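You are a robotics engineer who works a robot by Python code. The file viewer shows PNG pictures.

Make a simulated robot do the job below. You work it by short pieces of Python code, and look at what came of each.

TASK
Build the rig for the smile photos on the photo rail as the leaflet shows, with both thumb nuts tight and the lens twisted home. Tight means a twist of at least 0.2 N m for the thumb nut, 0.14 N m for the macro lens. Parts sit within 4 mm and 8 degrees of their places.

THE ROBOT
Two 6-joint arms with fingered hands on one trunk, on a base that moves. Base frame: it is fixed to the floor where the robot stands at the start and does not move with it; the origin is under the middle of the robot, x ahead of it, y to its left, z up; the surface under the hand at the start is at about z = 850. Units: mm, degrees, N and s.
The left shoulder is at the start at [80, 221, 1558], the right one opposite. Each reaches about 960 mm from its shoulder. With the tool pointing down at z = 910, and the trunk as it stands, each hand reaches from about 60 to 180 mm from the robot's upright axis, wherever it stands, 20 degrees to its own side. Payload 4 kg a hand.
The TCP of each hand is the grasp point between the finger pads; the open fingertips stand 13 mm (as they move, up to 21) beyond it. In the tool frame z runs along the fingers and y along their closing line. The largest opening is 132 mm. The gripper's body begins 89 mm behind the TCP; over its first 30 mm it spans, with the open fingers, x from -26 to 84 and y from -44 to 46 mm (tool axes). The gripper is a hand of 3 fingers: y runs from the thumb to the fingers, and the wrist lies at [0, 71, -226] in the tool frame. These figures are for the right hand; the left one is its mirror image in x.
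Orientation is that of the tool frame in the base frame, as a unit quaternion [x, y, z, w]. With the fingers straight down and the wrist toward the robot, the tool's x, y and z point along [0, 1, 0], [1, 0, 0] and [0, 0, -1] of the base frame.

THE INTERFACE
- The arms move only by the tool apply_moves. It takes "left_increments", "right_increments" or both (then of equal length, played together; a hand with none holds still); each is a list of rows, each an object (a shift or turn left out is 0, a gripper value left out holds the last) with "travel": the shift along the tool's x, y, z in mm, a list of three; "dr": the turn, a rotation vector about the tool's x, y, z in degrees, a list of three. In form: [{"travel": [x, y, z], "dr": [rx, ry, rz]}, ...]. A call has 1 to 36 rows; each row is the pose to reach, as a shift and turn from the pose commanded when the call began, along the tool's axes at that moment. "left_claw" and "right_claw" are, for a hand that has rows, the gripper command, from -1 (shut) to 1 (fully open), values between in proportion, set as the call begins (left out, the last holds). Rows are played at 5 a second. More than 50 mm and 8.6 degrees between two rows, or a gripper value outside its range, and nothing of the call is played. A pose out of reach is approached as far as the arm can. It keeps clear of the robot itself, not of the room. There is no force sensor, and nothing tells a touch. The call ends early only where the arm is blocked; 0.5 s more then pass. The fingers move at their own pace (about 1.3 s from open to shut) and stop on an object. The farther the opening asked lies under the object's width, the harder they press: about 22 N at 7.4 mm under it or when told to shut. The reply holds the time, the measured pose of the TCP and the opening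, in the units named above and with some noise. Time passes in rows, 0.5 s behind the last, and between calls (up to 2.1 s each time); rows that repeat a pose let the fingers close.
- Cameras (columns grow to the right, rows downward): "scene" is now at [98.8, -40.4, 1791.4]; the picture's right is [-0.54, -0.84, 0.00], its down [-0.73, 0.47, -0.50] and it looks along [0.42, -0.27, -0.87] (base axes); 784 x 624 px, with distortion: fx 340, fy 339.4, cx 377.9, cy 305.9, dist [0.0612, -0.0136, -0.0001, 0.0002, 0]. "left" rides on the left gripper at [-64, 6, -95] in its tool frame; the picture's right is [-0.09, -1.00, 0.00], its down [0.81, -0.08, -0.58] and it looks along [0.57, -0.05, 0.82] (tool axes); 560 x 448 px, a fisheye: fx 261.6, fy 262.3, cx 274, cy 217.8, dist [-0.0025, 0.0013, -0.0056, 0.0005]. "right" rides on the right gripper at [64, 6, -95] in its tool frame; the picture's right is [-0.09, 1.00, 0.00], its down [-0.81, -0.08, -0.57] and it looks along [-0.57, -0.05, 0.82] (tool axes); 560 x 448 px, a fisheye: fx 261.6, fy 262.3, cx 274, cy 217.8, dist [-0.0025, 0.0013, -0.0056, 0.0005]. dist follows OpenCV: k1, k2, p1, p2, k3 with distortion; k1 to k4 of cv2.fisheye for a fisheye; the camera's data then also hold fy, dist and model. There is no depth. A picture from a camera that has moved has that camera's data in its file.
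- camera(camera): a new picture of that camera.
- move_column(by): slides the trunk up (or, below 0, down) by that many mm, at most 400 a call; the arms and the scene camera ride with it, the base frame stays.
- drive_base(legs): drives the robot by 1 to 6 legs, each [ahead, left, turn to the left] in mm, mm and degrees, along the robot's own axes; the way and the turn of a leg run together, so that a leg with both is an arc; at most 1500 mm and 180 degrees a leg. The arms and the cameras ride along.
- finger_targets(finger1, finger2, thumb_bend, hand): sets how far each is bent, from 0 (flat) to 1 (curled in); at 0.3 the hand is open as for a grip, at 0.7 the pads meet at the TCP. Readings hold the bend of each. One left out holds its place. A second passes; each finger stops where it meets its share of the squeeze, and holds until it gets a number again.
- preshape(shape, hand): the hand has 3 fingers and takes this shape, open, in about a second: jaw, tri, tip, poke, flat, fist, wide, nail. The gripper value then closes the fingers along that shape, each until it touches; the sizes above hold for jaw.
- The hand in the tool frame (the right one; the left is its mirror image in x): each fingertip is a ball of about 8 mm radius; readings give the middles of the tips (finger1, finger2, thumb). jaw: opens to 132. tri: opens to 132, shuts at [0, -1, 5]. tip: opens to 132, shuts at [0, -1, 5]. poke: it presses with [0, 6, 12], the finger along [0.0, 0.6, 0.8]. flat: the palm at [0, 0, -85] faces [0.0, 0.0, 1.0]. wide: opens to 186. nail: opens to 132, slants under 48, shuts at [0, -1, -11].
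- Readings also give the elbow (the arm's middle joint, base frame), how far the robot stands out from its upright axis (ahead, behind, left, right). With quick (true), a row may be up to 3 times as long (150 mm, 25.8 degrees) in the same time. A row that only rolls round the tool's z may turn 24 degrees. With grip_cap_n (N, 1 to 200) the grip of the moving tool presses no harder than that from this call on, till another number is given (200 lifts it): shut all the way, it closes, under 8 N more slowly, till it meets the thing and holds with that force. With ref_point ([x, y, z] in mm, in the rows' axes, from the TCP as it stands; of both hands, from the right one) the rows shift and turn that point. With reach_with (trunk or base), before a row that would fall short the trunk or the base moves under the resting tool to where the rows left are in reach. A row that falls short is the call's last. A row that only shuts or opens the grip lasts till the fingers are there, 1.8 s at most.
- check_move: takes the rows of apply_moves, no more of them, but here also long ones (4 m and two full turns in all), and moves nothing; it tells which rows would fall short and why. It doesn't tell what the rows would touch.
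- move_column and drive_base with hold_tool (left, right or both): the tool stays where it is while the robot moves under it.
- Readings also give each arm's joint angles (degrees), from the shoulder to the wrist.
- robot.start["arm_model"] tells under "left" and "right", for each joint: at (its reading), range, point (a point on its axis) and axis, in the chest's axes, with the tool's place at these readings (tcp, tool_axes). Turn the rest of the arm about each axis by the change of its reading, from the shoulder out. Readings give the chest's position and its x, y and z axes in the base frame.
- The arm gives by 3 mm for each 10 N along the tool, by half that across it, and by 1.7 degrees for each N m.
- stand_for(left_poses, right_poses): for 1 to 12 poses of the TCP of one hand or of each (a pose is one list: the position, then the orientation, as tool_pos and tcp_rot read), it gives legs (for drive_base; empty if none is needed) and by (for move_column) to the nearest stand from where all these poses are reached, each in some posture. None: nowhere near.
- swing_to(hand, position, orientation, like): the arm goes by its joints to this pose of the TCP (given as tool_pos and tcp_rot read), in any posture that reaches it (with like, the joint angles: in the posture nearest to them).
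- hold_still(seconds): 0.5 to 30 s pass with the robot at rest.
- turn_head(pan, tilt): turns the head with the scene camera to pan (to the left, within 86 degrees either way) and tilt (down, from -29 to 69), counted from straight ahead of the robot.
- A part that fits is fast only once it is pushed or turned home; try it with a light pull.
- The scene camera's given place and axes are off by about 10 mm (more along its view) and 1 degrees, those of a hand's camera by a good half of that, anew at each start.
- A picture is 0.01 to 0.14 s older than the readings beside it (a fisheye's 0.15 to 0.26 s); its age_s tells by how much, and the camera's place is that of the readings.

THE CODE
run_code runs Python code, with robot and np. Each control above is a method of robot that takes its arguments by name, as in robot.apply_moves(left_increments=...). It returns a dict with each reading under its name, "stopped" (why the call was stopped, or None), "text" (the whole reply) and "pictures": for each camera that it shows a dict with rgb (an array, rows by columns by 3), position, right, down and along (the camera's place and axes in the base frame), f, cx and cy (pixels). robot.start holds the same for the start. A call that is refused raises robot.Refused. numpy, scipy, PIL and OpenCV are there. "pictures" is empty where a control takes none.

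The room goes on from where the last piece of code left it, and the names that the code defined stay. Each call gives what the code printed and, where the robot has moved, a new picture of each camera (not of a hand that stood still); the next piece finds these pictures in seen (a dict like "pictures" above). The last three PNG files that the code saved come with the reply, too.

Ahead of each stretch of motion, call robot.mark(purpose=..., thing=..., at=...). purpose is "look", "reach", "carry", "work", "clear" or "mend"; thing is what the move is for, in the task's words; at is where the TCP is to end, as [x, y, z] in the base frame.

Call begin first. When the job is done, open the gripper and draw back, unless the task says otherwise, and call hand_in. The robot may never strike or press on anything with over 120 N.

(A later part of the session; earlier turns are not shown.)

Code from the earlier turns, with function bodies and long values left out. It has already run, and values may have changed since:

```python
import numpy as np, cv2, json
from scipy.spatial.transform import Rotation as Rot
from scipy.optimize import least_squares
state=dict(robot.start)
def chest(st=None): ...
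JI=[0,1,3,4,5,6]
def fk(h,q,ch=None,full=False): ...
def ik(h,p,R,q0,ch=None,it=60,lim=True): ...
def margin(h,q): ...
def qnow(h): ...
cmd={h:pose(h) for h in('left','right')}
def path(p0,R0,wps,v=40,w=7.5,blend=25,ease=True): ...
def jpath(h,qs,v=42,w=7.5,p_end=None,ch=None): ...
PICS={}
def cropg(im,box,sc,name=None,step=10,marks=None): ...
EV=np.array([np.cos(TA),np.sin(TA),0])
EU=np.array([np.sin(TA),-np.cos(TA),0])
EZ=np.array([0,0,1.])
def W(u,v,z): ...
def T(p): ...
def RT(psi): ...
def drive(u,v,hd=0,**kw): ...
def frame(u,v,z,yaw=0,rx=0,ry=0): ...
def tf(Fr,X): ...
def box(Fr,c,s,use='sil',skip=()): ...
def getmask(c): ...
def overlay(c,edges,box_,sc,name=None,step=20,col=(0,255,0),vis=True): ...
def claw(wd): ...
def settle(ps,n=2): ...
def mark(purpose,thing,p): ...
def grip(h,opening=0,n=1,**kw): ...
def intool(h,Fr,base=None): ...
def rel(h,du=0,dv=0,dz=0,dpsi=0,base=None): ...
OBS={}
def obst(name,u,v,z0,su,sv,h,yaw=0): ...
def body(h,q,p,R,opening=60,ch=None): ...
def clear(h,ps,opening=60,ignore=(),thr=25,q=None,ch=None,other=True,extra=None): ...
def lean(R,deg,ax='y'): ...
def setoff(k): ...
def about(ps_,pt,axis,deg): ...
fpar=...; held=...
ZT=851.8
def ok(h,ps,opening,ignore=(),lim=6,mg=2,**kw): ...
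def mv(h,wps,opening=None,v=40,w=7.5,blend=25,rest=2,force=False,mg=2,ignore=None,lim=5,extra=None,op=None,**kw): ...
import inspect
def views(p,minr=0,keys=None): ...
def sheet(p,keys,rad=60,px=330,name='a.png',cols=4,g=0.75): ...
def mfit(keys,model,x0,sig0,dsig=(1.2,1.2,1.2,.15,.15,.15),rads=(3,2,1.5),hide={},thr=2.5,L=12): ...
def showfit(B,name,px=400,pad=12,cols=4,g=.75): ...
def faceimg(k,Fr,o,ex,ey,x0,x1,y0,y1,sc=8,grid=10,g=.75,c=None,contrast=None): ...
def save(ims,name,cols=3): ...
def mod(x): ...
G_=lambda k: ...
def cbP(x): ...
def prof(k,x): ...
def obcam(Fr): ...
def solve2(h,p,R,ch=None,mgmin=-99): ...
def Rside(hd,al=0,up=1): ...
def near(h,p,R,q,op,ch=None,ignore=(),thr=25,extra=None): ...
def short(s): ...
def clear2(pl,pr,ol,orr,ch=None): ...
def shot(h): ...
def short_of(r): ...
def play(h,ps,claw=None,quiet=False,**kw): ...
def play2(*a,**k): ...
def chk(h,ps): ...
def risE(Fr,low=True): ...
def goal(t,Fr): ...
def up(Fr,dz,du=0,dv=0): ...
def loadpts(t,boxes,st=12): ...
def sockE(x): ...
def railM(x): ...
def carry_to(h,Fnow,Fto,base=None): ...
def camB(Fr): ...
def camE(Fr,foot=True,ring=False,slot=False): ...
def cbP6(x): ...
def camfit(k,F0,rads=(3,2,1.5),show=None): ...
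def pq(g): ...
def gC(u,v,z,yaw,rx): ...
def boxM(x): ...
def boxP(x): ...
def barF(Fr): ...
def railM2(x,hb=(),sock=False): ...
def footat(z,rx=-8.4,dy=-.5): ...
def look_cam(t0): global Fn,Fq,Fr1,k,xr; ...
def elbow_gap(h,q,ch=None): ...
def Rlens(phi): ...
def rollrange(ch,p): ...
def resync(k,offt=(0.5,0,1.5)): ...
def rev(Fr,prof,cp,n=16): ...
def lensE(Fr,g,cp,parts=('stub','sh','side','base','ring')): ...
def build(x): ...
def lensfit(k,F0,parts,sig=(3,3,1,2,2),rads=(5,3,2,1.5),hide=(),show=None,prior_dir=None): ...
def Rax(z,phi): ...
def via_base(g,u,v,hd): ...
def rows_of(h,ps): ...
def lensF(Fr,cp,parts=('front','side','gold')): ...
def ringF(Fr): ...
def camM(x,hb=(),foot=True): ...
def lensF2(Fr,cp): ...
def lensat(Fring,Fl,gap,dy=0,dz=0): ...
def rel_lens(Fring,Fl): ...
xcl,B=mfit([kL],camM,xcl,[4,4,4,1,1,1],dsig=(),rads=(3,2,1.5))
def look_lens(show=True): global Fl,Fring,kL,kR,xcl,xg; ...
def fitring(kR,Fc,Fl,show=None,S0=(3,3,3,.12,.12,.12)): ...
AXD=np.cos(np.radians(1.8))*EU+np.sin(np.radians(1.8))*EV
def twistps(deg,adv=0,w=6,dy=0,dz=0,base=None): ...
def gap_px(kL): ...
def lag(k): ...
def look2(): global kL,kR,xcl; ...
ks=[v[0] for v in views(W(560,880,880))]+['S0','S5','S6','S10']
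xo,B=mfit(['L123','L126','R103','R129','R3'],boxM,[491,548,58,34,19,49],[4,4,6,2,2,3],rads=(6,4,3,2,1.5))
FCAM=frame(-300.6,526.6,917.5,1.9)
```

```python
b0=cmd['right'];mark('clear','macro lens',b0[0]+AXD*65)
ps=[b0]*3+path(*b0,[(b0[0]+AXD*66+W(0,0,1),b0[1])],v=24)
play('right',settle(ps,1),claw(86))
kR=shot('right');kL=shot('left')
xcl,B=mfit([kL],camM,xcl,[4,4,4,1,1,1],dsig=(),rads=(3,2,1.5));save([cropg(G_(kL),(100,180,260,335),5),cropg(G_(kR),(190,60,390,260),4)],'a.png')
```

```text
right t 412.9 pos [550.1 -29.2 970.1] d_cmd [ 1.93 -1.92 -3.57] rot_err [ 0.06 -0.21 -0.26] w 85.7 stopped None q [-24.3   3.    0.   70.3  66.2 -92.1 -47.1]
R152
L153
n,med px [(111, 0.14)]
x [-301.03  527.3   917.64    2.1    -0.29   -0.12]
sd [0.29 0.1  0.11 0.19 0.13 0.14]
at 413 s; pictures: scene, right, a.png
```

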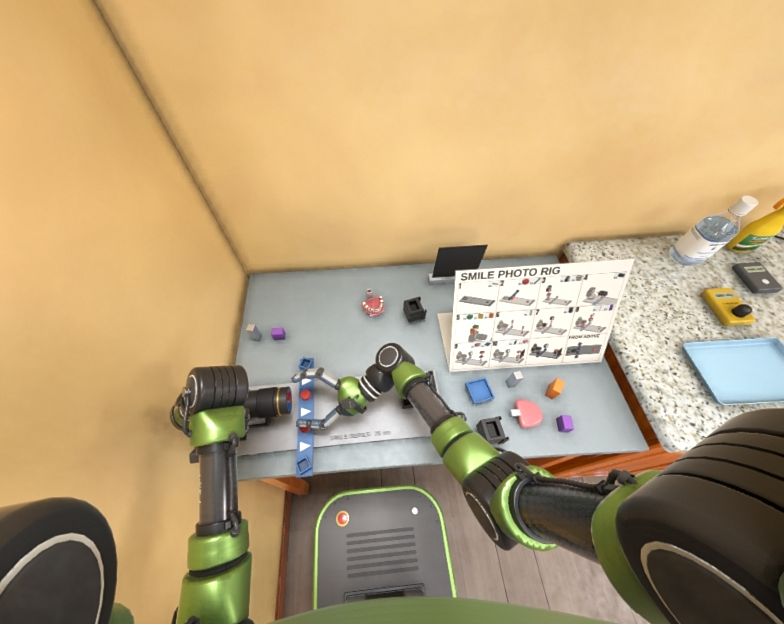

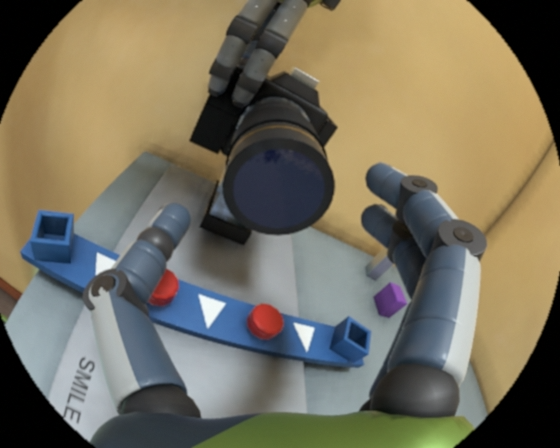

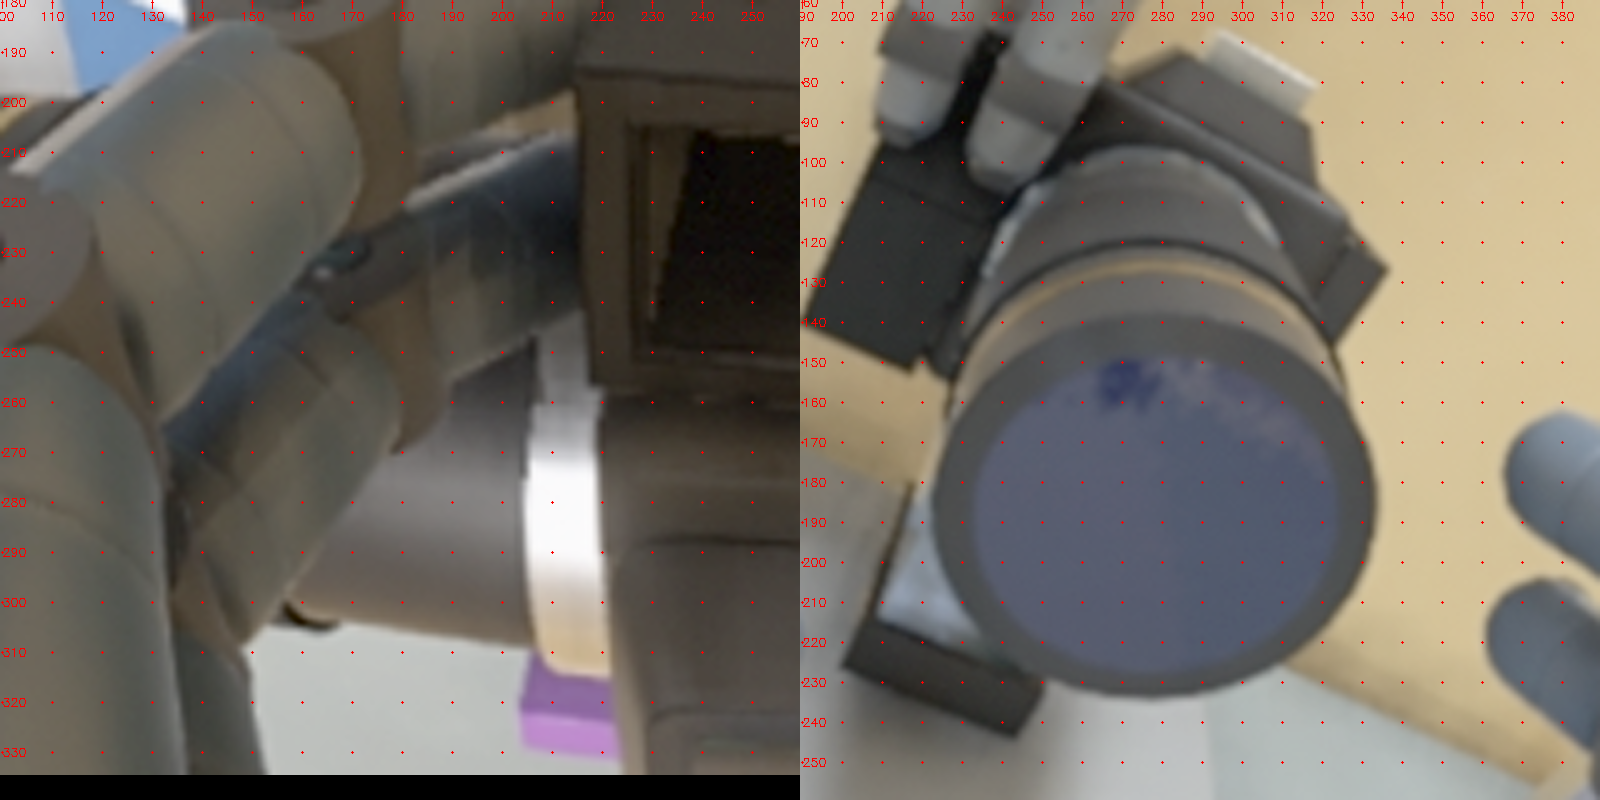

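```python
z=EU*np.cos(np.radians(15))+EZ*np.sin(np.radians(15));Rt=Rax(z,0);pt=W(-208,352,1080)-Rt@np.array([0,71,-226.]);qt=[q for q in solve2('left',pt,Rt) if q[5]<0 and abs(q[0])<30][0]
q0=qnow('left');qa=ik('left',*rel('left',0,-22,22),q0)[0];qb=ik('left',*rel('left',14,-62,34),qa)[0]
pl=[cmd['left']]*2+jpath('left',[q0,qa,qb,qt],p_end=(pt,Rt))
pO=W(xo[0],xo[1],ZT+50.7-6+5);RO=RT(xo[2]);gh=(pO+[0,0,45]+W(1,0,3),RO)
q0=qnow('right');q1=[q for q in solve2('right',*gh) if q[5]<0][0];print(q0.round(),q1.round())
qa=ik('right',*rel('right',40,0,35),q0)[0];qm=(qa+q1)/2+[0,-2,0,8,0,0,0]
pr=jpath('right',[q0,qa,qm,q1],p_end=gh);print([tuple(T(p).round().astype(int).tolist()) for p,_ in pr][::2])
clear('left',pl[2:],66,other=False);clear('right',pr,(86,44),other=False);clear2(pl,pr,66,60);play2(pl,pr,check=True,pad=True);
```

```text
[-24.   3.   0.  70.  66. -92. -47.] [  31.    2.    0.   98.  -41. -102.  -92.]
[(-141, 526, 982), (-93, 553, 1022), (-48, 590, 1019), (5, 617, 999), (71, 636, 974), (146, 643, 949), (224, 639, 931), (303, 626, 924), (379, 603, 926), (451, 569, 938), (491, 544, 950)]
left rows 19 margin 6.7 err 0.0 near {('wallL', 'fin'): (12, 0), ('camera', 'fin'): (9, 0), ('camtop', 'fin'): (23, 0), ('camring', 'fin'): (10, 0), ('lens', 'fin'): (7, 0)} qend [  -1.  -39.    0.  114.   66.  -84. -104.]
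right rows 21 margin 12.6 err 0.0 near {('lens', 'fin'): (24, 0), ('leaflet', 'fin'): (-4, 13), ('post2', 'fin'): (-6, 16), ('tray', 'fin'): (22, 14), ('orange', 'fin'): (20, 18)} qend [  31.    2.    0.   98.  -41. -102.  -92.]
arm gap 95 at 0
L [6.7 0. ] R [12.6  0. ] 21
every row is in reach
left fingertips at the last pose, as now bent (base frame): [[314.0, -133.0, 1095.0], [337.0, -141.0, 1095.0], [321.0, -150.0, 1039.0]]
right fingertips at the last pose, as now bent (base frame): [[393.0, -601.0, 942.0], [406.0, -621.0, 943.0], [314.0, -669.0, 943.0]]
at 413 s; pictures: scene
```

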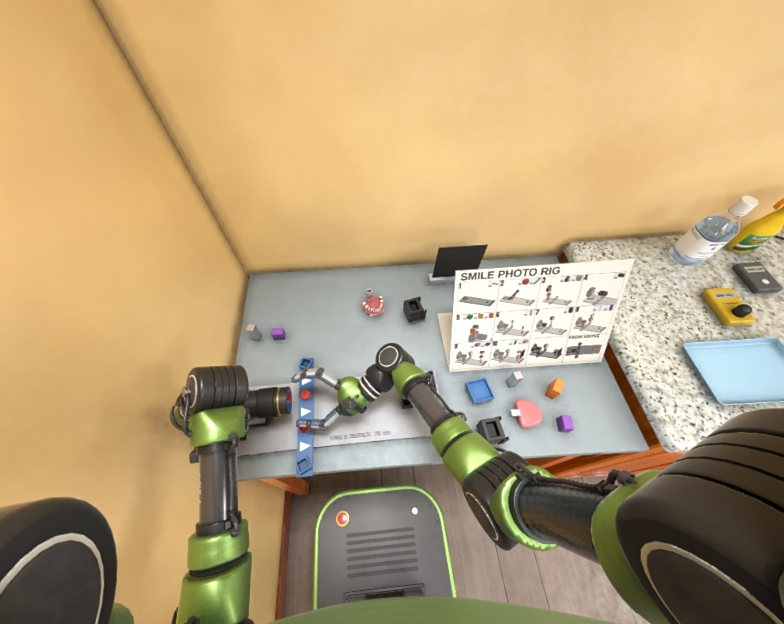

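```python
def hpath(h,vias,gend,qend=None,v=42,w=7.8,blend=40,qs=None,s0=0.,s1=1.):
    """Cartesian line through the vias, turning as the joints would between s0 and s1 of the way"""
    q0=qnow(h);qend=qend if qend is not None else min([q for q in solve2(h,*gend) if q[5]<0],key=lambda q:np.abs(q-q0).max())
    P=[p for p,_ in path(cmd[h][0],np.eye(3),[(p,np.eye(3)) for p in list(vias)+[gend[0]]],v=3,blend=blend,ease=False)];P=np.array([cmd[h][0]]+P);d=np.r_[0,np.cumsum(np.linalg.norm(np.diff(P,axis=0),axis=1))];d/=d[-1]
    R0_=fk(h,q0)[1];R1_=fk(h,qend)[1];dr0=Rot.from_matrix(cmd[h][1]@R0_.T).as_rotvec();dr1=Rot.from_matrix(gend[1]@R1_.T).as_rotvec();fine=[]
    for s in np.linspace(0,1,90)[1:]:
        t=np.clip((s-s0)/(s1-s0),0,1);R=Rot.from_rotvec(dr0*(1-t)+dr1*t).as_matrix()@fk(h,q0+(qend-q0)*t)[1];fine.append((np.array([np.interp(s,d,P[:,i]) for i in range(3)]),R))
    return path(*cmd[h],fine,v,w,blend=0)
pr=hpath('right',[W(-90,535,1015),W(430,540,1000)],gh,q1,s0=.03,s1=.92)
assert ok('right',pr,(86,44),other=False,lim=12,mg=4);assert clear2(pl,pr,66,60)>30;assert 'every row' in play2(pl,pr,check=True,pad=True)
mark('reach','camera battery',pO)
play2(pl,settle(pr,2),claw(66),claw(44),pad=True)
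kR=shot('right')
x,B=mfit([kR],boxM,xo,[3,3,2,.2,.2,.3],dsig=(),rads=(6,4,2,1.5));showfit(B,'a.png',600)
```

```text
right rows 18 margin 0.0 err 15.2 near {} qend [  31.    2.    0.   98.  -41. -102.  -92.]
Traceback (most recent call last):
  File "code214", line 10, in <module>
    assert ok('right',pr,(86,44),other=False,lim=12,mg=4);assert clear2(pl,pr,66,60)>30;assert 'every row' in play2(pl,pr,check=True,pad=True)
           ~~^^^^^^^^^^^^^^^^^^^^^^^^^^^^^^^^^^^^^^^^^^^^
AssertionError
at 413 s; pictures: none, as the robot has not moved
```

```python
import time
def plan(h,gend,pre=(),post=(),op=50,ignore=(),extra=None,qend=None,nv=2,gap=28,mg=7,v=42,w=7.8,other=True,start=None,tiltw=0,branch=None):
    """short joint-space path to gend; pre / post are fixed poses after the start / before the end"""
    t0=time.time();q=qnow(h);A=[q]
    for g in pre:q=ik(h,*g[:2],q)[0];A.append(q)
    if qend is None:
        s=[q_ for q_ in solve2(h,*gend) if q_[5]<0 and (branch is None or q_[6]*branch>0)];qend=min(s,key=lambda q_:np.abs(q_-A[-1]).max())
    q=qend;Bq=[q]
    for g in list(post)[::-1]:q=ik(h,*g[:2],q)[0];Bq.insert(0,q)
    ob=[o for k_,o in OBS.items() if k_ not in ignore];OP=np.array([o[0][0] for o in ob]);OR=np.array([o[0][1] for o in ob]);OH=np.array([o[1] for o in ob])
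    o_='left' if h=='right' else 'right';OB_=np.vstack(body(o_,qnow(o_),*cmd[o_],state[o_+'_gripper_width']))[::2] if other is True else other;ch=chest()
    def dist(q):
        p,R=fk(h,q,ch);S=np.vstack(body(h,q,p,R,op,ch))
        if extra is not None:S=np.vstack([S,np.c_[extra[::3,:3]@R.T+p,extra[::3,3]]])
        L_=np.abs(np.einsum('oij,osi->osj',OR,S[None,:,:3]-OP[:,None]))-OH[:,None];d=(np.linalg.norm(np.maximum(L_,0),axis=2)+np.minimum(L_.max(2),0)-S[None,:,3]).min(1)
        if OB_ is not None and OB_ is not False:d=np.r_[d,(np.linalg.norm(S[::2,None,:3]-OB_[None,:,:3],axis=2)-S[::2,None,3]-OB_[None,:,3]).min()]
        return p,R,d
    dA=dist(A[-1])[2];dB=dist(Bq[0])[2];N=16;ss=np.linspace(0,1,N+2)[1:-1]
    def knots(x):
        V=[A[-1]+(Bq[0]-A[-1])*(i+1)/(nv+1) for i in range(nv)]
        for i in range(nv):V[i]=V[i].copy();V[i][JI]+=x[6*i:6*i+6]
        return [A[-1]]+V+[Bq[0]]
    from scipy.interpolate import CubicSpline
    def res(x):
        f=CubicSpline(np.linspace(0,1,nv+2),np.array(knots(x)),bc_type='natural');o=[];pp,Rp=fk(h,A[-1],ch)
        for s in list(ss)+[1]:
            q=f(s);p,R,d=dist(q);o+=list((p-pp)/12);o+=list(Rot.from_matrix(R@Rp.T).as_rotvec(degrees=True)/2.5);pp,Rp=p,R
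            need=np.minimum(gap,np.minimum(dA+120*s,dB+120*(1-s)));o+=list(np.maximum(need-d,0)*2);o+=[max(min(mg,margin(h,qend)+30*(1-s),margin(h,A[-1])+30*s)-margin(h,q),0)*5,max(8-elbow_gap(h,q,ch),0)*2*(s<1)]
        return np.r_[o,x*.03]
    r=least_squares(res,np.zeros(6*nv),max_nfev=25,diff_step=None,x_scale=5,ftol=1e-3)
    f=CubicSpline(np.linspace(0,1,nv+2),np.array(knots(r.x)),bc_type='natural');mid=[fk(h,f(s),ch) for s in np.linspace(0,1,60)]
    gs=(pre[-1] if pre else cmd[h]);ge=(post[0] if post else gend)
    dp0=gs[0]-mid[0][0];dr0=Rot.from_matrix(gs[1]@mid[0][1].T).as_rotvec();dp1=ge[0]-mid[-1][0];dr1=Rot.from_matrix(ge[1]@mid[-1][1].T).as_rotvec()
    mid=[(p+dp0*(1-s)+dp1*s,Rot.from_rotvec(dr0*(1-s)+dr1*s).as_matrix()@R) for (p,R),s in zip(mid,np.linspace(0,1,60))]
    wps=list(pre)+mid[4:-4:3]+(list(post)+[gend] if post else [gend])
    if post and len(post[0])>2:wps[-len(post)-1]=post[0][:2];wps[-1]=tuple(gend[:2])+(post[0][2],)
    ps=path(*cmd[h],wps,v,w,blend=15);print('plan %.0fs'%(time.time()-t0),len(ps),[tuple(T(p).round().astype(int).tolist()) for p,_ in ps][::3]);return ps
pr=plan('right',gh,op=60,qend=q1,other=False)
ok('right',pr,(86,44),other=False,lim=12,mg=4,thr=30);clear2(pl,pr,66,60)
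```

```text
plan 2s 20 [(-144, 534, 972), (-81, 585, 953), (13, 623, 941), (131, 632, 948), (252, 621, 964), (371, 597, 963), (480, 550, 951)]
right rows 20 margin 6.9 err 0.0 near {('lens', 'fin'): (18, 0), ('leaflet', 'fin'): (27, 12)} qend [  31.    2.    0.   98.  -41. -102.  -92.]
arm gap 99 at 0
at 413 s; pictures: none, as the robot has not moved
```

```python
assert 'every row' in play2(pl,pr,check=True,pad=True)
mark('reach','camera battery',pO)
play2(pl,settle(pr,2),claw(66),claw(44),pad=True)
kR=shot('right')
x,B=mfit([kR],boxM,xo,[3,3,2,.2,.2,.3],dsig=(),rads=(6,4,2,1.5));showfit(B,'a.png',600)
```

```text
L [6.7 0. ] R [6.9 0. ] 21
every row is in reach
left fingertips at the last pose, as now bent (base frame): [[314.0, -133.0, 1095.0], [337.0, -141.0, 1095.0], [321.0, -150.0, 1039.0]]
right fingertips at the last pose, as now bent (base frame): [[393.0, -601.0, 942.0], [406.0, -621.0, 943.0], [314.0, -669.0, 943.0]]
left t 418.5 pos [ 325.  -141.1 1066.5] d_cmd [ 0.78 -1.08 -3.41] rot_err [-0.06  0.08 -0.11] w 65.5 stopped None q [   0.1  -39.3    0.   113.5   65.6  -84.4 -104.8]
right t 418.5 pos [ 358.9 -639.6  949.9] d_cmd [0.99 0.16 0.4 ] rot_err [ 0.05 -0.15  0.09] w 43.6 stopped None q [  31.1    1.7    0.    99.3  -40.8 -102.4  -92.1]
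R154
n,med px [(66, 0.09)]
x [489.81 544.21  52.77  35.42  19.88  50.7 ]
sd [0.09 0.1  0.26 0.16 0.09 0.25]
at 418 s; pictures: scene, right, left, a.png
```

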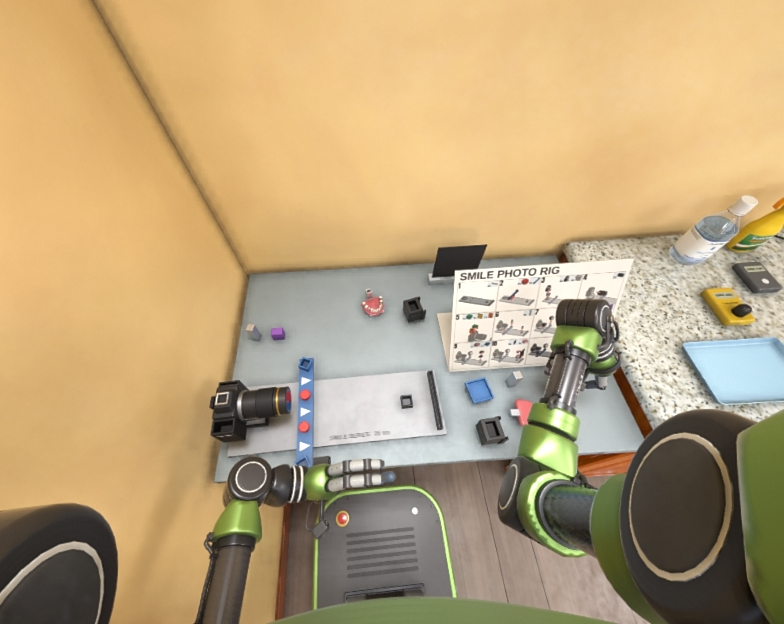

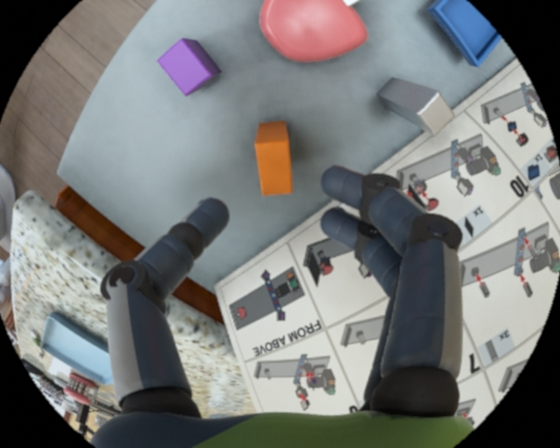

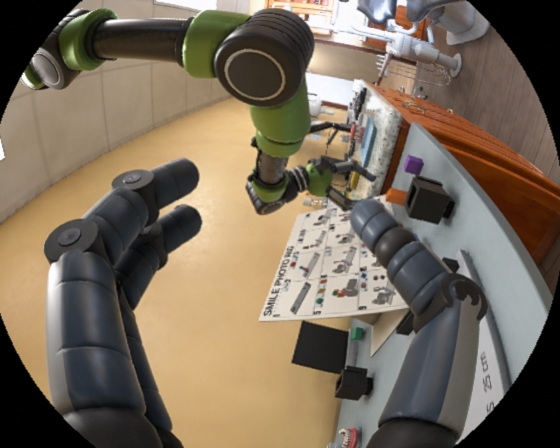

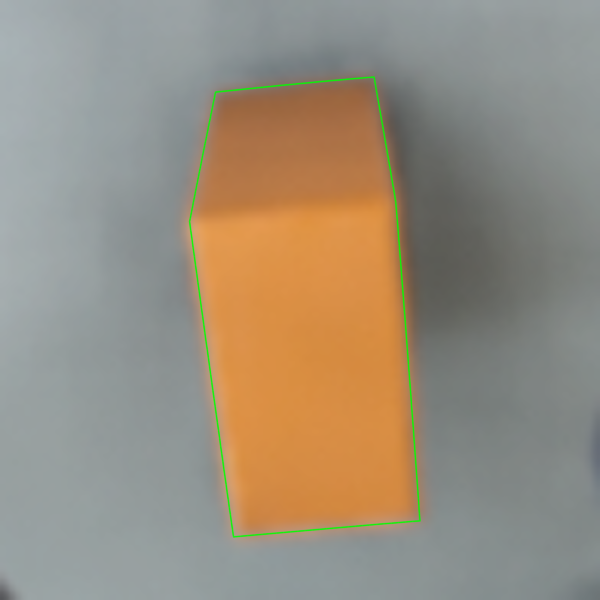

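```python
BAT=[35.5,19.8,50.7];off=setoff(kR);print(T(off));off=W(*(T(off)*[1,1,0]+[0,0,1.2]))
mv('right',[(W(x[0],x[1],ZT+47.2)+off+RT(x[2])[:,1]*.5,RT(x[2]))],v=20,rest=1)
grip('right',0,4,grip_cap_n=10)
kR=shot('right')
def boxfit(k,F0,s,sig=(3,3,3,3,2,2),rads=(5,3,2,1.5),hb=(),show=None,use='sil'):
    def m(x):
        Fr=(F0[0]+F0[1]@x[:3],F0[1]@Rot.from_rotvec(np.radians(x[[4,5,3]])).as_matrix());return box(Fr,[0,0,s[2]/2],s,use),list(hb)
    x,B=mfit([k],m,np.zeros(6),sig,dsig=(),rads=rads,L=7)
    if show:showfit(B,show,600)
    Fr=(F0[0]+F0[1]@x[:3],F0[1]@Rot.from_rotvec(np.radians(x[[4,5,3]])).as_matrix());t=intool(PICS[k]['h'],Fr,PICS[k]['base']);print('pose',fpar(Fr).round(2),'in hand',t[0].round(2));return Fr,t
Fb,tB=boxfit(kR,frame(x[0],x[1],ZT,x[2]),BAT,show='a.png')
```

```text
[ 0.2  -1.03 -0.1 ]
right t 420.0 T [488.97 544.09 898.  ] d [-0.64  0.61 -2.2 ] w 43.6 mg 13.2
right t 421.8 pos [ 358.7 -637.7  897.9] d_cmd [ 0.88  0.31 -2.3 ] rot_err [-0.05 -0.1   0.13] w 15.0 stopped None q [ 31.2   1.4   0.   91.1 -39.9 -96.2 -86.2]
   T [489.03 544.22 897.9 ] tips [[12.1, 17.8, 5.7], [-11.8, 17.3, 4.8], [0.0, -14.7, 3.8]]
R155
n,med px [(59, 0.08)]
x [ 1.83 -0.18  0.62  0.62 -2.1  -0.99]
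sd [0.15 0.16 0.42 0.26 0.23 0.49]
pose [491.06 545.56 852.42  53.39  -2.11  -0.98] in hand [-1.71  0.31 45.39]
at 422 s; pictures: scene, right, a.png
```

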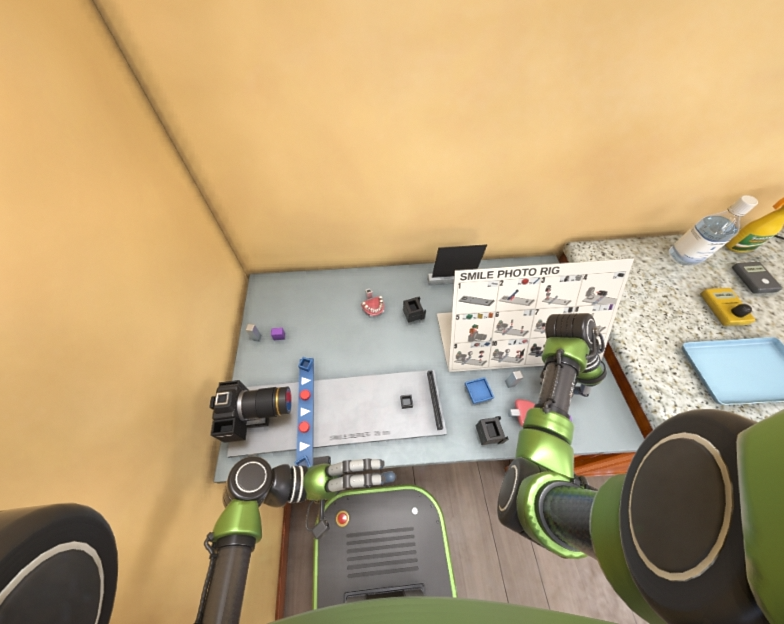

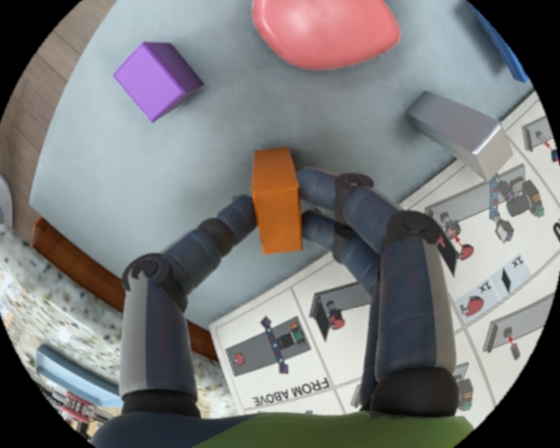

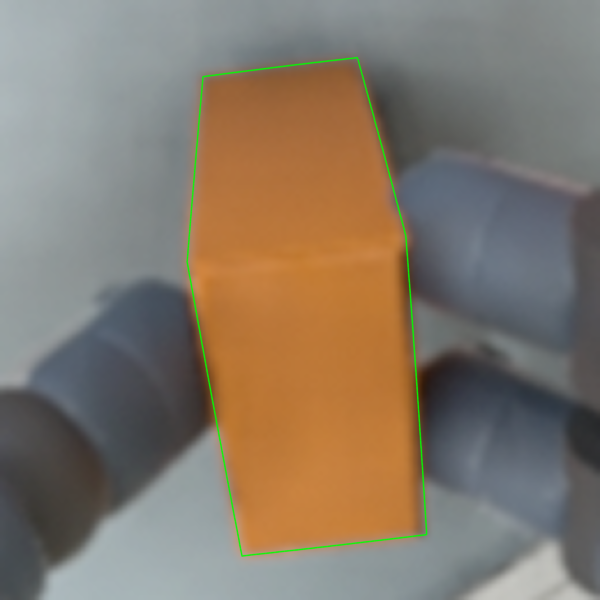

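```python
del OBS['orange'];exB=loadpts(tB,[([0,0,25],BAT)])
def sub(Fr,p,yaw=0):return (tf(Fr,np.array(p,float)),Fr[1]@Rot.from_euler('z',yaw,degrees=True).as_matrix())
tB=intool('right',frame(490.8,545.3,852.3,53.3,-2,-.3),PICS[kR]['base'])
gB=goal(tB,sub(FCAM,[0,-51,88.4+12],180));gB=(gB[0]+W(0.5,-.5,2),gB[1]);print(short(solve2('right',*gB)),short(solve2('right',gB[0]-[0,0,40],gB[1])))
pr=plan('right',gB,pre=[rel('right',0,0,22)+(20,)],post=[(gB[0]+W(6,0,22),gB[1],18)],op=20,extra=exB)
ok('right',pr,20,('table',),extra=exB,thr=30);chk('right',pr+[(gB[0]-[0,0,36],gB[1])]);
```

```text
[[-71, 31, 78, -36, -94, -117]] [[-71, 29, 73, -35, -89, -113]]
plan 1s 27 [(490, 543, 906), (434, 607, 935), (334, 675, 955), (220, 713, 976), (101, 720, 998), (-17, 696, 1021), (-125, 645, 1043), (-219, 569, 1065), (-291, 479, 1085)]
right rows 27 margin 15.4 err 0.0 near {('ujaw', 'fin'): (29, 0), ('post2', 'fin'): (17, 3), ('leaflet', 'fin'): (-15, 8), ('leaflet', 'load'): (-5, 8), ('post2', 'load'): (19, 3), ('leaflet', 'arm'): (-2, 9), ('leaflet', 'hand'): (-6, 9), ('other', 'arm'): (27, 20), ('lens', 'load'): (16, 21), ('camera', 'load'): (12, 26), ('camtop', 'load'): (1, 23), ('camring', 'load'): (20, 26), ('wallL', 'arm'): (24, 26), ('camtop', 'fin'): (20, 26)} qend [ -71.   31.    0.   78.  -36.  -94. -117.]
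every row is in reach
right fingertips at the last pose, as now bent (base frame): [[527.0, 122.0, 1022.0], [535.0, 145.0, 1022.0], [562.0, 124.0, 1022.0]]
at 422 s; pictures: scene
```

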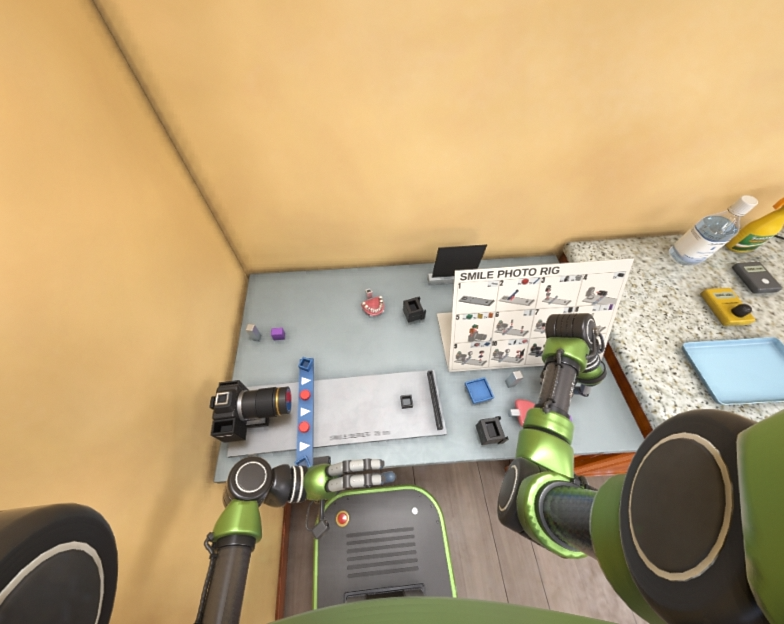

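```python
src=inspect.getsource(plan)
src=src.replace("tiltw=0,branch=None):","hint=None,branch=None):").replace("    r=least_squares(res,np.zeros(6*nv)","""    x0=np.zeros(6*nv);pa=fk(h,A[-1],ch)[0];pb=fk(h,Bq[0],ch)[0];HP=np.array([pa]+list(hint or [])+[pb]);hd=np.r_[0,np.cumsum(np.linalg.norm(np.diff(HP,axis=0),axis=1))];hd/=hd[-1]
    for i,qk in enumerate(knots(x0)[1:-1]):
        s=(i+1)/(nv+1);pt_=np.array([np.interp(s,hd,HP[:,j]) for j in range(3)])+[0,0,0 if hint else 30];Rk=fk(h,qk,ch)[1]
        def f_(d):
            qq=qk.copy();qq[JI]+=d;p_,R_=fk(h,qq,ch);return np.r_[p_-pt_,Rot.from_matrix(R_@Rk.T).as_rotvec(degrees=True)*.3,d*.05,max(8-margin(h,qq),0)*5]
        x0[6*i:6*i+6]=least_squares(f_,np.zeros(6),x_scale=5).x
    r=least_squares(res,x0""").replace("nv=2,","nv=3,").replace("N=16","N=22").replace("x*.03","x*.01")
exec(src)
pr=plan('right',gB,pre=[rel('right',0,0,22)+(20,)],post=[(gB[0]+W(6,0,22),gB[1],18)],op=20,extra=exB)
ok('right',pr,20,('table',),extra=exB,thr=30);chk('right',pr+[(gB[0]-[0,0,36],gB[1])]);PLANSRC=src
```

```text
plan 7s 27 [(490, 543, 906), (434, 568, 980), (324, 585, 1025), (203, 583, 1032), (83, 594, 1024), (-22, 646, 1048), (-130, 648, 1089), (-225, 574, 1091), (-291, 479, 1085)]
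right rows 27 margin 6.9 err 0.0 near {('ujaw', 'fin'): (29, 0), ('ujaw', 'load'): (28, 2), ('post2', 'load'): (28, 3), ('camtop', 'load'): (9, 23), ('wallL', 'arm'): (24, 26), ('camtop', 'fin'): (20, 26), ('camera', 'load'): (12, 26), ('camring', 'load'): (20, 26), ('lens', 'load'): (25, 26)} qend [ -71.   31.    0.   78.  -36.  -94. -117.]
every row is in reach
right fingertips at the last pose, as now bent (base frame): [[527.0, 122.0, 1022.0], [535.0, 145.0, 1022.0], [562.0, 124.0, 1022.0]]
at 422 s; pictures: scene
```

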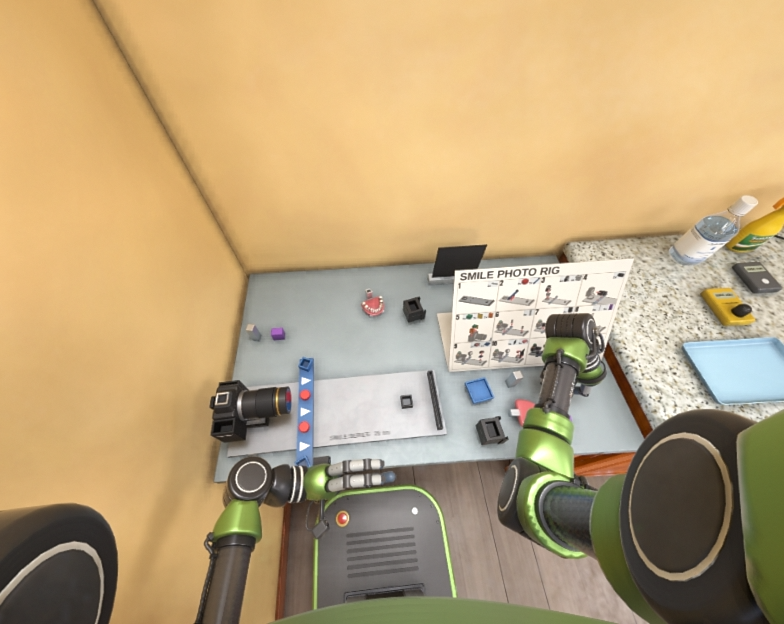

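```python
import inspect
print(T(cmd['right'][0]), len(pr))
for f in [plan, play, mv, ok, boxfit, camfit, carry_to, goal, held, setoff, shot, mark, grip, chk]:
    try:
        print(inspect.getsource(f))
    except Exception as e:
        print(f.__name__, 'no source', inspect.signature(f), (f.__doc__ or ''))
```

```text
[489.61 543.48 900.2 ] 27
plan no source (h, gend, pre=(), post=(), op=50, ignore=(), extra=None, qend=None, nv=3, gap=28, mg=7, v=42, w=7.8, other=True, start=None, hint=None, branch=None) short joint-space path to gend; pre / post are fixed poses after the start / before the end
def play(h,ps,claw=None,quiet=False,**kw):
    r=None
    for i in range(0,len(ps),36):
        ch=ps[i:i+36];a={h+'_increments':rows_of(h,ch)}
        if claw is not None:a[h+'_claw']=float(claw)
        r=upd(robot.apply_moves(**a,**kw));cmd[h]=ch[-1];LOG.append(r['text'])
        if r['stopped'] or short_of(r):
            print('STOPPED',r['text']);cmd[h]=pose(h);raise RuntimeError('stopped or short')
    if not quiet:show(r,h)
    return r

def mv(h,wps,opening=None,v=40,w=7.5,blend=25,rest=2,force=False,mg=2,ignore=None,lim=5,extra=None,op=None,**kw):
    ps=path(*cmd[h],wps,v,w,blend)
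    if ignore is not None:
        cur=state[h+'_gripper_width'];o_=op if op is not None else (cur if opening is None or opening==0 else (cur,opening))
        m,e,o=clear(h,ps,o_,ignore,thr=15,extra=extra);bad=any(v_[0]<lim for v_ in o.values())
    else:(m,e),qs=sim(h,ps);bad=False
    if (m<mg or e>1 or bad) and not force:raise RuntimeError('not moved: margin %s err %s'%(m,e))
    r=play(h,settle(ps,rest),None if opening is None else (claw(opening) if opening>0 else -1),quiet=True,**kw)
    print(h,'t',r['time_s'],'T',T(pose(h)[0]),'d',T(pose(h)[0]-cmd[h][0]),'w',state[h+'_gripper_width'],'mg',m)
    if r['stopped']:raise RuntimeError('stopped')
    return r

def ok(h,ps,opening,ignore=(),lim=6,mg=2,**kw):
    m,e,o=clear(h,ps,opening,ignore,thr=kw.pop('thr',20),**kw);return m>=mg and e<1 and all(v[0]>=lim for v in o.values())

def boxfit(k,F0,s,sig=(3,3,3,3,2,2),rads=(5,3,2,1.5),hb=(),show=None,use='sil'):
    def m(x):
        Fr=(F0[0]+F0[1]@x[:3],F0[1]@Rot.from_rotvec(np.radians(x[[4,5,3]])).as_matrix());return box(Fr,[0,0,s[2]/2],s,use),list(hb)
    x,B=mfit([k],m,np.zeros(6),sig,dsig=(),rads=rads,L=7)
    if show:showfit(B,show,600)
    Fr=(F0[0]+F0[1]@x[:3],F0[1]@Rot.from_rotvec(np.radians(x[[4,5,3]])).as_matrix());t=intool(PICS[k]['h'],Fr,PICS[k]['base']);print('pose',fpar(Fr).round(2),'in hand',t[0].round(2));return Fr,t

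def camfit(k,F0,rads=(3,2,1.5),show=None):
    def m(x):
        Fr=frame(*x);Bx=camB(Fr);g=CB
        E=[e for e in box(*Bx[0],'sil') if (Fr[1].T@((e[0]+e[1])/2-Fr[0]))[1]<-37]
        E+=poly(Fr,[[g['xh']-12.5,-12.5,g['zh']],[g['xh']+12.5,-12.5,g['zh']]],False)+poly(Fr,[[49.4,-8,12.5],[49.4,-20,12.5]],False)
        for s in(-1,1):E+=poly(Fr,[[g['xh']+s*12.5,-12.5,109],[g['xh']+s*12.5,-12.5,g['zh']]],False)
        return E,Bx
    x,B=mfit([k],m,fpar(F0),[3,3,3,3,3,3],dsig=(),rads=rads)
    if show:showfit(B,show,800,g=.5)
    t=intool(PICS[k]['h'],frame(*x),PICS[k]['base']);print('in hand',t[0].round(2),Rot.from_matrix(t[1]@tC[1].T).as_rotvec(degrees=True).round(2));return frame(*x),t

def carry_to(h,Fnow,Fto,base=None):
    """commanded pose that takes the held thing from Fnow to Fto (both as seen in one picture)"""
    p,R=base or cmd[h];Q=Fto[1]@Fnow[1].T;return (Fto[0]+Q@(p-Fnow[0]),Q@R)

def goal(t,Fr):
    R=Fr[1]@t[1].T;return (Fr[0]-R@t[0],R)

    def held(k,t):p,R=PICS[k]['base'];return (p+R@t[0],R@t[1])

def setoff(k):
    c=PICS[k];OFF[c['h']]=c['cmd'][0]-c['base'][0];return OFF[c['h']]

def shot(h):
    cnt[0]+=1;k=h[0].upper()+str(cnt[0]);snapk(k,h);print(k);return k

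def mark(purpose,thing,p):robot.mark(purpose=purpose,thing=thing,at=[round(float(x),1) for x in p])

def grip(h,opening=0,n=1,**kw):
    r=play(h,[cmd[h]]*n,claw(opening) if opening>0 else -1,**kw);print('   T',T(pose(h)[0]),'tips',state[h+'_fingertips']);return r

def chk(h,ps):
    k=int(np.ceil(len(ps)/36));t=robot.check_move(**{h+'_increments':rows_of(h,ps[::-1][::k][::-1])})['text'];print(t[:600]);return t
at 422 s; pictures: none, as the robot has not moved
```

```python
for i,(p,R) in enumerate(pr):
    print(i,T(p).round(0), (R[:,2]@np.c_[EU,EV,EZ]).round(2), round(np.degrees(np.arctan2(-R[:,1]@EU,R[:,1]@EV)),1))
print(gB, tB)
print(list(OBS.keys()) if isinstance(OBS,dict) else OBS)
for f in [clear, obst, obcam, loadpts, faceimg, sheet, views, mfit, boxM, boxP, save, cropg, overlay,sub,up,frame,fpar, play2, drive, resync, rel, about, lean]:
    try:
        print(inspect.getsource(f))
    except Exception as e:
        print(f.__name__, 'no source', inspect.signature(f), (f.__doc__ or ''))
```

```text
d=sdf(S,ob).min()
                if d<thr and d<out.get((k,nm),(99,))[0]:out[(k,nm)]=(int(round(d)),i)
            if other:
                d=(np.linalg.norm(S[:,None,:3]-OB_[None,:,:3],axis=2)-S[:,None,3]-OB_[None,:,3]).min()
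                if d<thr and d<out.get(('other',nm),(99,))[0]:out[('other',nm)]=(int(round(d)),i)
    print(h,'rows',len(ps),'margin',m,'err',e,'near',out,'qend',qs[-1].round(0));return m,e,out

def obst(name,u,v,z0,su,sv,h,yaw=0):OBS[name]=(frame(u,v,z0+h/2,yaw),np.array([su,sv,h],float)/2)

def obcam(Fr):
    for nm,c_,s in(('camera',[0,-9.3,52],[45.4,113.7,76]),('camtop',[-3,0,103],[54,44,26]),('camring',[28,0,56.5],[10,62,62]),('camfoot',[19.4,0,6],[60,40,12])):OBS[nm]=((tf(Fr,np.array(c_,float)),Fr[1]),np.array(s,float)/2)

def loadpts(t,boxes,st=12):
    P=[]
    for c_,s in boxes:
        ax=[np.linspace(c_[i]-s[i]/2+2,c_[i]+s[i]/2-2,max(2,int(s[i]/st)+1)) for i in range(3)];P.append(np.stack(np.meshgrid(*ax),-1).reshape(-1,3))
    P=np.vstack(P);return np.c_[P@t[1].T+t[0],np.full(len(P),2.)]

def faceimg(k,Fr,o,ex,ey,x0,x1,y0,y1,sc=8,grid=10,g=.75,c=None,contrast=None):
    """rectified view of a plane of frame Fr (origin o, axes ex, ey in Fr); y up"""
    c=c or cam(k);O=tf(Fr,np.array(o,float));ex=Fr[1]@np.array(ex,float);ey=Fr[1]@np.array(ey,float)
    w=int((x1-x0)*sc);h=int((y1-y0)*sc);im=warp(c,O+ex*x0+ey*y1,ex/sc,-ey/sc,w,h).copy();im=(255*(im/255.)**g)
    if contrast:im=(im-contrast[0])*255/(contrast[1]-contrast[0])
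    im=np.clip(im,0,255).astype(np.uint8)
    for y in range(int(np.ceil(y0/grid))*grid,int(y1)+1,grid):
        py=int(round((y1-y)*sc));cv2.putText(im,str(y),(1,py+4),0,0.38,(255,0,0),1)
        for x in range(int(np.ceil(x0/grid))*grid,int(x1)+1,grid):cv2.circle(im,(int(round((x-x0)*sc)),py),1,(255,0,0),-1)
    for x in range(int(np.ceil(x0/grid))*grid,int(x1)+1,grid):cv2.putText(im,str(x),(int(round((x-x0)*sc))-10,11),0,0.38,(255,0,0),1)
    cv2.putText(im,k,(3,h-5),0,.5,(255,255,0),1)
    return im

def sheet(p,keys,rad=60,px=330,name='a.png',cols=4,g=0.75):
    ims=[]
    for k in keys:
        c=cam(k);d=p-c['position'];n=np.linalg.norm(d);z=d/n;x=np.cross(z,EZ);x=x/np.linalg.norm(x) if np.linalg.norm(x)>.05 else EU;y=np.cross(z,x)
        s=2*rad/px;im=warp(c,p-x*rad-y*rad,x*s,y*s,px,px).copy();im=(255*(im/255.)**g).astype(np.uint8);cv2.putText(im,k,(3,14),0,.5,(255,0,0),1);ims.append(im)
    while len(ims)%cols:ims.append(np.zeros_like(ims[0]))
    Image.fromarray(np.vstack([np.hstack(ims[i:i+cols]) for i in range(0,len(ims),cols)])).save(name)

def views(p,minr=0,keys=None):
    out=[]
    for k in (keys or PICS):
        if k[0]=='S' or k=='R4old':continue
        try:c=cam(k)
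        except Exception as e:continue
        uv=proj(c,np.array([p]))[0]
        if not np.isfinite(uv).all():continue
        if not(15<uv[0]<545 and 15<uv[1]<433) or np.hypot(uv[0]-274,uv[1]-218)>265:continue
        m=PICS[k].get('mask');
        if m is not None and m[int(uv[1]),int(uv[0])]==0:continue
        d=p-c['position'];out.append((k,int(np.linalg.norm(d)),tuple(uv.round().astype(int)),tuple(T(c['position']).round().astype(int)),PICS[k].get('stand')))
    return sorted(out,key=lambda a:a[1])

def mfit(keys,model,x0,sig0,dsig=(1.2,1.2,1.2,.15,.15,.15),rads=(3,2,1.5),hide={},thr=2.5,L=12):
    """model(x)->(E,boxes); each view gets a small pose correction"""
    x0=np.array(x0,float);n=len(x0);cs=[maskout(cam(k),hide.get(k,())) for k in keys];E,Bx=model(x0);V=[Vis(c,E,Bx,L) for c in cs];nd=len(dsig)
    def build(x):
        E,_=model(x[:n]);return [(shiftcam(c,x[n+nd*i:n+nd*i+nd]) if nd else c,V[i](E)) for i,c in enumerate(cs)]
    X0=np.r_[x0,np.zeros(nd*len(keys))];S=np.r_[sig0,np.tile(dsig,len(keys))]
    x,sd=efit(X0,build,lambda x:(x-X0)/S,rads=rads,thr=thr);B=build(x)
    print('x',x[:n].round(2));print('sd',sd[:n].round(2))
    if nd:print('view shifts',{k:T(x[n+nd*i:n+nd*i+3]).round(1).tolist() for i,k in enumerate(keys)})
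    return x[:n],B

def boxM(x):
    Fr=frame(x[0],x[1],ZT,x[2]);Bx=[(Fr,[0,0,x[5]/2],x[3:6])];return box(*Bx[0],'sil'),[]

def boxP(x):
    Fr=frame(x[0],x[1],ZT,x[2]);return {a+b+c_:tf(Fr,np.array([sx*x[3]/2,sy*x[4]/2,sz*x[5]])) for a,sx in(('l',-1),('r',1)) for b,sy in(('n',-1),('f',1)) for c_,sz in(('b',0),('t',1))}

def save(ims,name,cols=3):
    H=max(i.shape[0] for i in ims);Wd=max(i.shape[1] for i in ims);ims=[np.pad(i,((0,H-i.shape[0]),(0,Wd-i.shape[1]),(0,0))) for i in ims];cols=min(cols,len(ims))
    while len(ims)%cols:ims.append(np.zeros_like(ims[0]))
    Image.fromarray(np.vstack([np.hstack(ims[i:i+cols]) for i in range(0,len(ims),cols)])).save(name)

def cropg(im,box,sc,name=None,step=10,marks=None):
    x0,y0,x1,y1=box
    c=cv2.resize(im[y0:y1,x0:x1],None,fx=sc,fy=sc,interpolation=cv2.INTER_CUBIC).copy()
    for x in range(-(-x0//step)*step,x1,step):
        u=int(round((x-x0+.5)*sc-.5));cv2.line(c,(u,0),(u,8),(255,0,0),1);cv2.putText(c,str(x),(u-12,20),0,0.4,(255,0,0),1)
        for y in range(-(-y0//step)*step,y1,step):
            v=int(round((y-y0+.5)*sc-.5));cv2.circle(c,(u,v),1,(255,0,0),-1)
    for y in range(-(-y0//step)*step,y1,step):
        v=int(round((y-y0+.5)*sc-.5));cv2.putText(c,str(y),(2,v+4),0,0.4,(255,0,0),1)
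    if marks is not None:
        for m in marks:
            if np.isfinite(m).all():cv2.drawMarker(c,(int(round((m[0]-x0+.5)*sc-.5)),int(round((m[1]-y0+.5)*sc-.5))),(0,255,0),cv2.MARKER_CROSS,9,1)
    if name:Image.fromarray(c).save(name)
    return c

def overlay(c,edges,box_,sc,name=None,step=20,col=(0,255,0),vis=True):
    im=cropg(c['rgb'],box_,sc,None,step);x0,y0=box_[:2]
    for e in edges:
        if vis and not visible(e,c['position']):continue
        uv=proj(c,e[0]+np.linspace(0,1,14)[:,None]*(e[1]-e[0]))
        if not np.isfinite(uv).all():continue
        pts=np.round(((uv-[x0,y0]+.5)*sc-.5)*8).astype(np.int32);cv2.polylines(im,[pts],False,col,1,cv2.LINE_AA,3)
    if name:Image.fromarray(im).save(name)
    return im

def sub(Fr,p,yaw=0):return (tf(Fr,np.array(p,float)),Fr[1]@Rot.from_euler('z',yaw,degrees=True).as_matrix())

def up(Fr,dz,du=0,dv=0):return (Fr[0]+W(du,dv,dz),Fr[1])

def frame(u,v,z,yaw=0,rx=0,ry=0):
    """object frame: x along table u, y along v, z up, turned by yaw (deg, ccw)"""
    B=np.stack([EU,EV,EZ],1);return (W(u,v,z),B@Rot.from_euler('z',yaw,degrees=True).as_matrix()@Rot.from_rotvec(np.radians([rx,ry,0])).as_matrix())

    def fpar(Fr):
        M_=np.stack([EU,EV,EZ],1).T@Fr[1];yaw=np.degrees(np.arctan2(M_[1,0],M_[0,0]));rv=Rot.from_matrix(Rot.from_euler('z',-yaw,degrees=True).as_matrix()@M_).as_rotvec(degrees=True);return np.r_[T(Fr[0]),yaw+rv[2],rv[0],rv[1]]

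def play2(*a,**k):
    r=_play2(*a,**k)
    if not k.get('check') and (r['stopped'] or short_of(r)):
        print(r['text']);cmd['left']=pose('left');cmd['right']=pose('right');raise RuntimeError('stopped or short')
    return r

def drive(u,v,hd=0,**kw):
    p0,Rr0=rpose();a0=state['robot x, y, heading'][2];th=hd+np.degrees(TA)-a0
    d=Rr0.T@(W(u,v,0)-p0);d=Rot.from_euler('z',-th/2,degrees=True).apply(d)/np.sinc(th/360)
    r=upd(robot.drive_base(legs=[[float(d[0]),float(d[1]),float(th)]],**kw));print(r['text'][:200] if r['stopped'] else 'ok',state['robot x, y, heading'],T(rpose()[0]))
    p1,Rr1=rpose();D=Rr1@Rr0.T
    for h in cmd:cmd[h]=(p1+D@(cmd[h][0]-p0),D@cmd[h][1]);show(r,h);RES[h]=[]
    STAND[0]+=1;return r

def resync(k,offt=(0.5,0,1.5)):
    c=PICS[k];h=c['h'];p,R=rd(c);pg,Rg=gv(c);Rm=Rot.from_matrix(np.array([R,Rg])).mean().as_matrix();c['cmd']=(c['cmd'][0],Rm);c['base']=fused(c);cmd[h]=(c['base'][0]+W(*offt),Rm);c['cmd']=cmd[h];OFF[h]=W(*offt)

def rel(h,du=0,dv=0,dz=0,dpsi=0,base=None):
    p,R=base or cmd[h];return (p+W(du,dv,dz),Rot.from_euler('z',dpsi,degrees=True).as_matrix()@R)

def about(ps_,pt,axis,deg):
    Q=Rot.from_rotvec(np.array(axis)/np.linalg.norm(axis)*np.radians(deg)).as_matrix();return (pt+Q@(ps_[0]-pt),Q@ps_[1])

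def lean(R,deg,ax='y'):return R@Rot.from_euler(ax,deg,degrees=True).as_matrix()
at 422 s; pictures: none, as the robot has not moved
```

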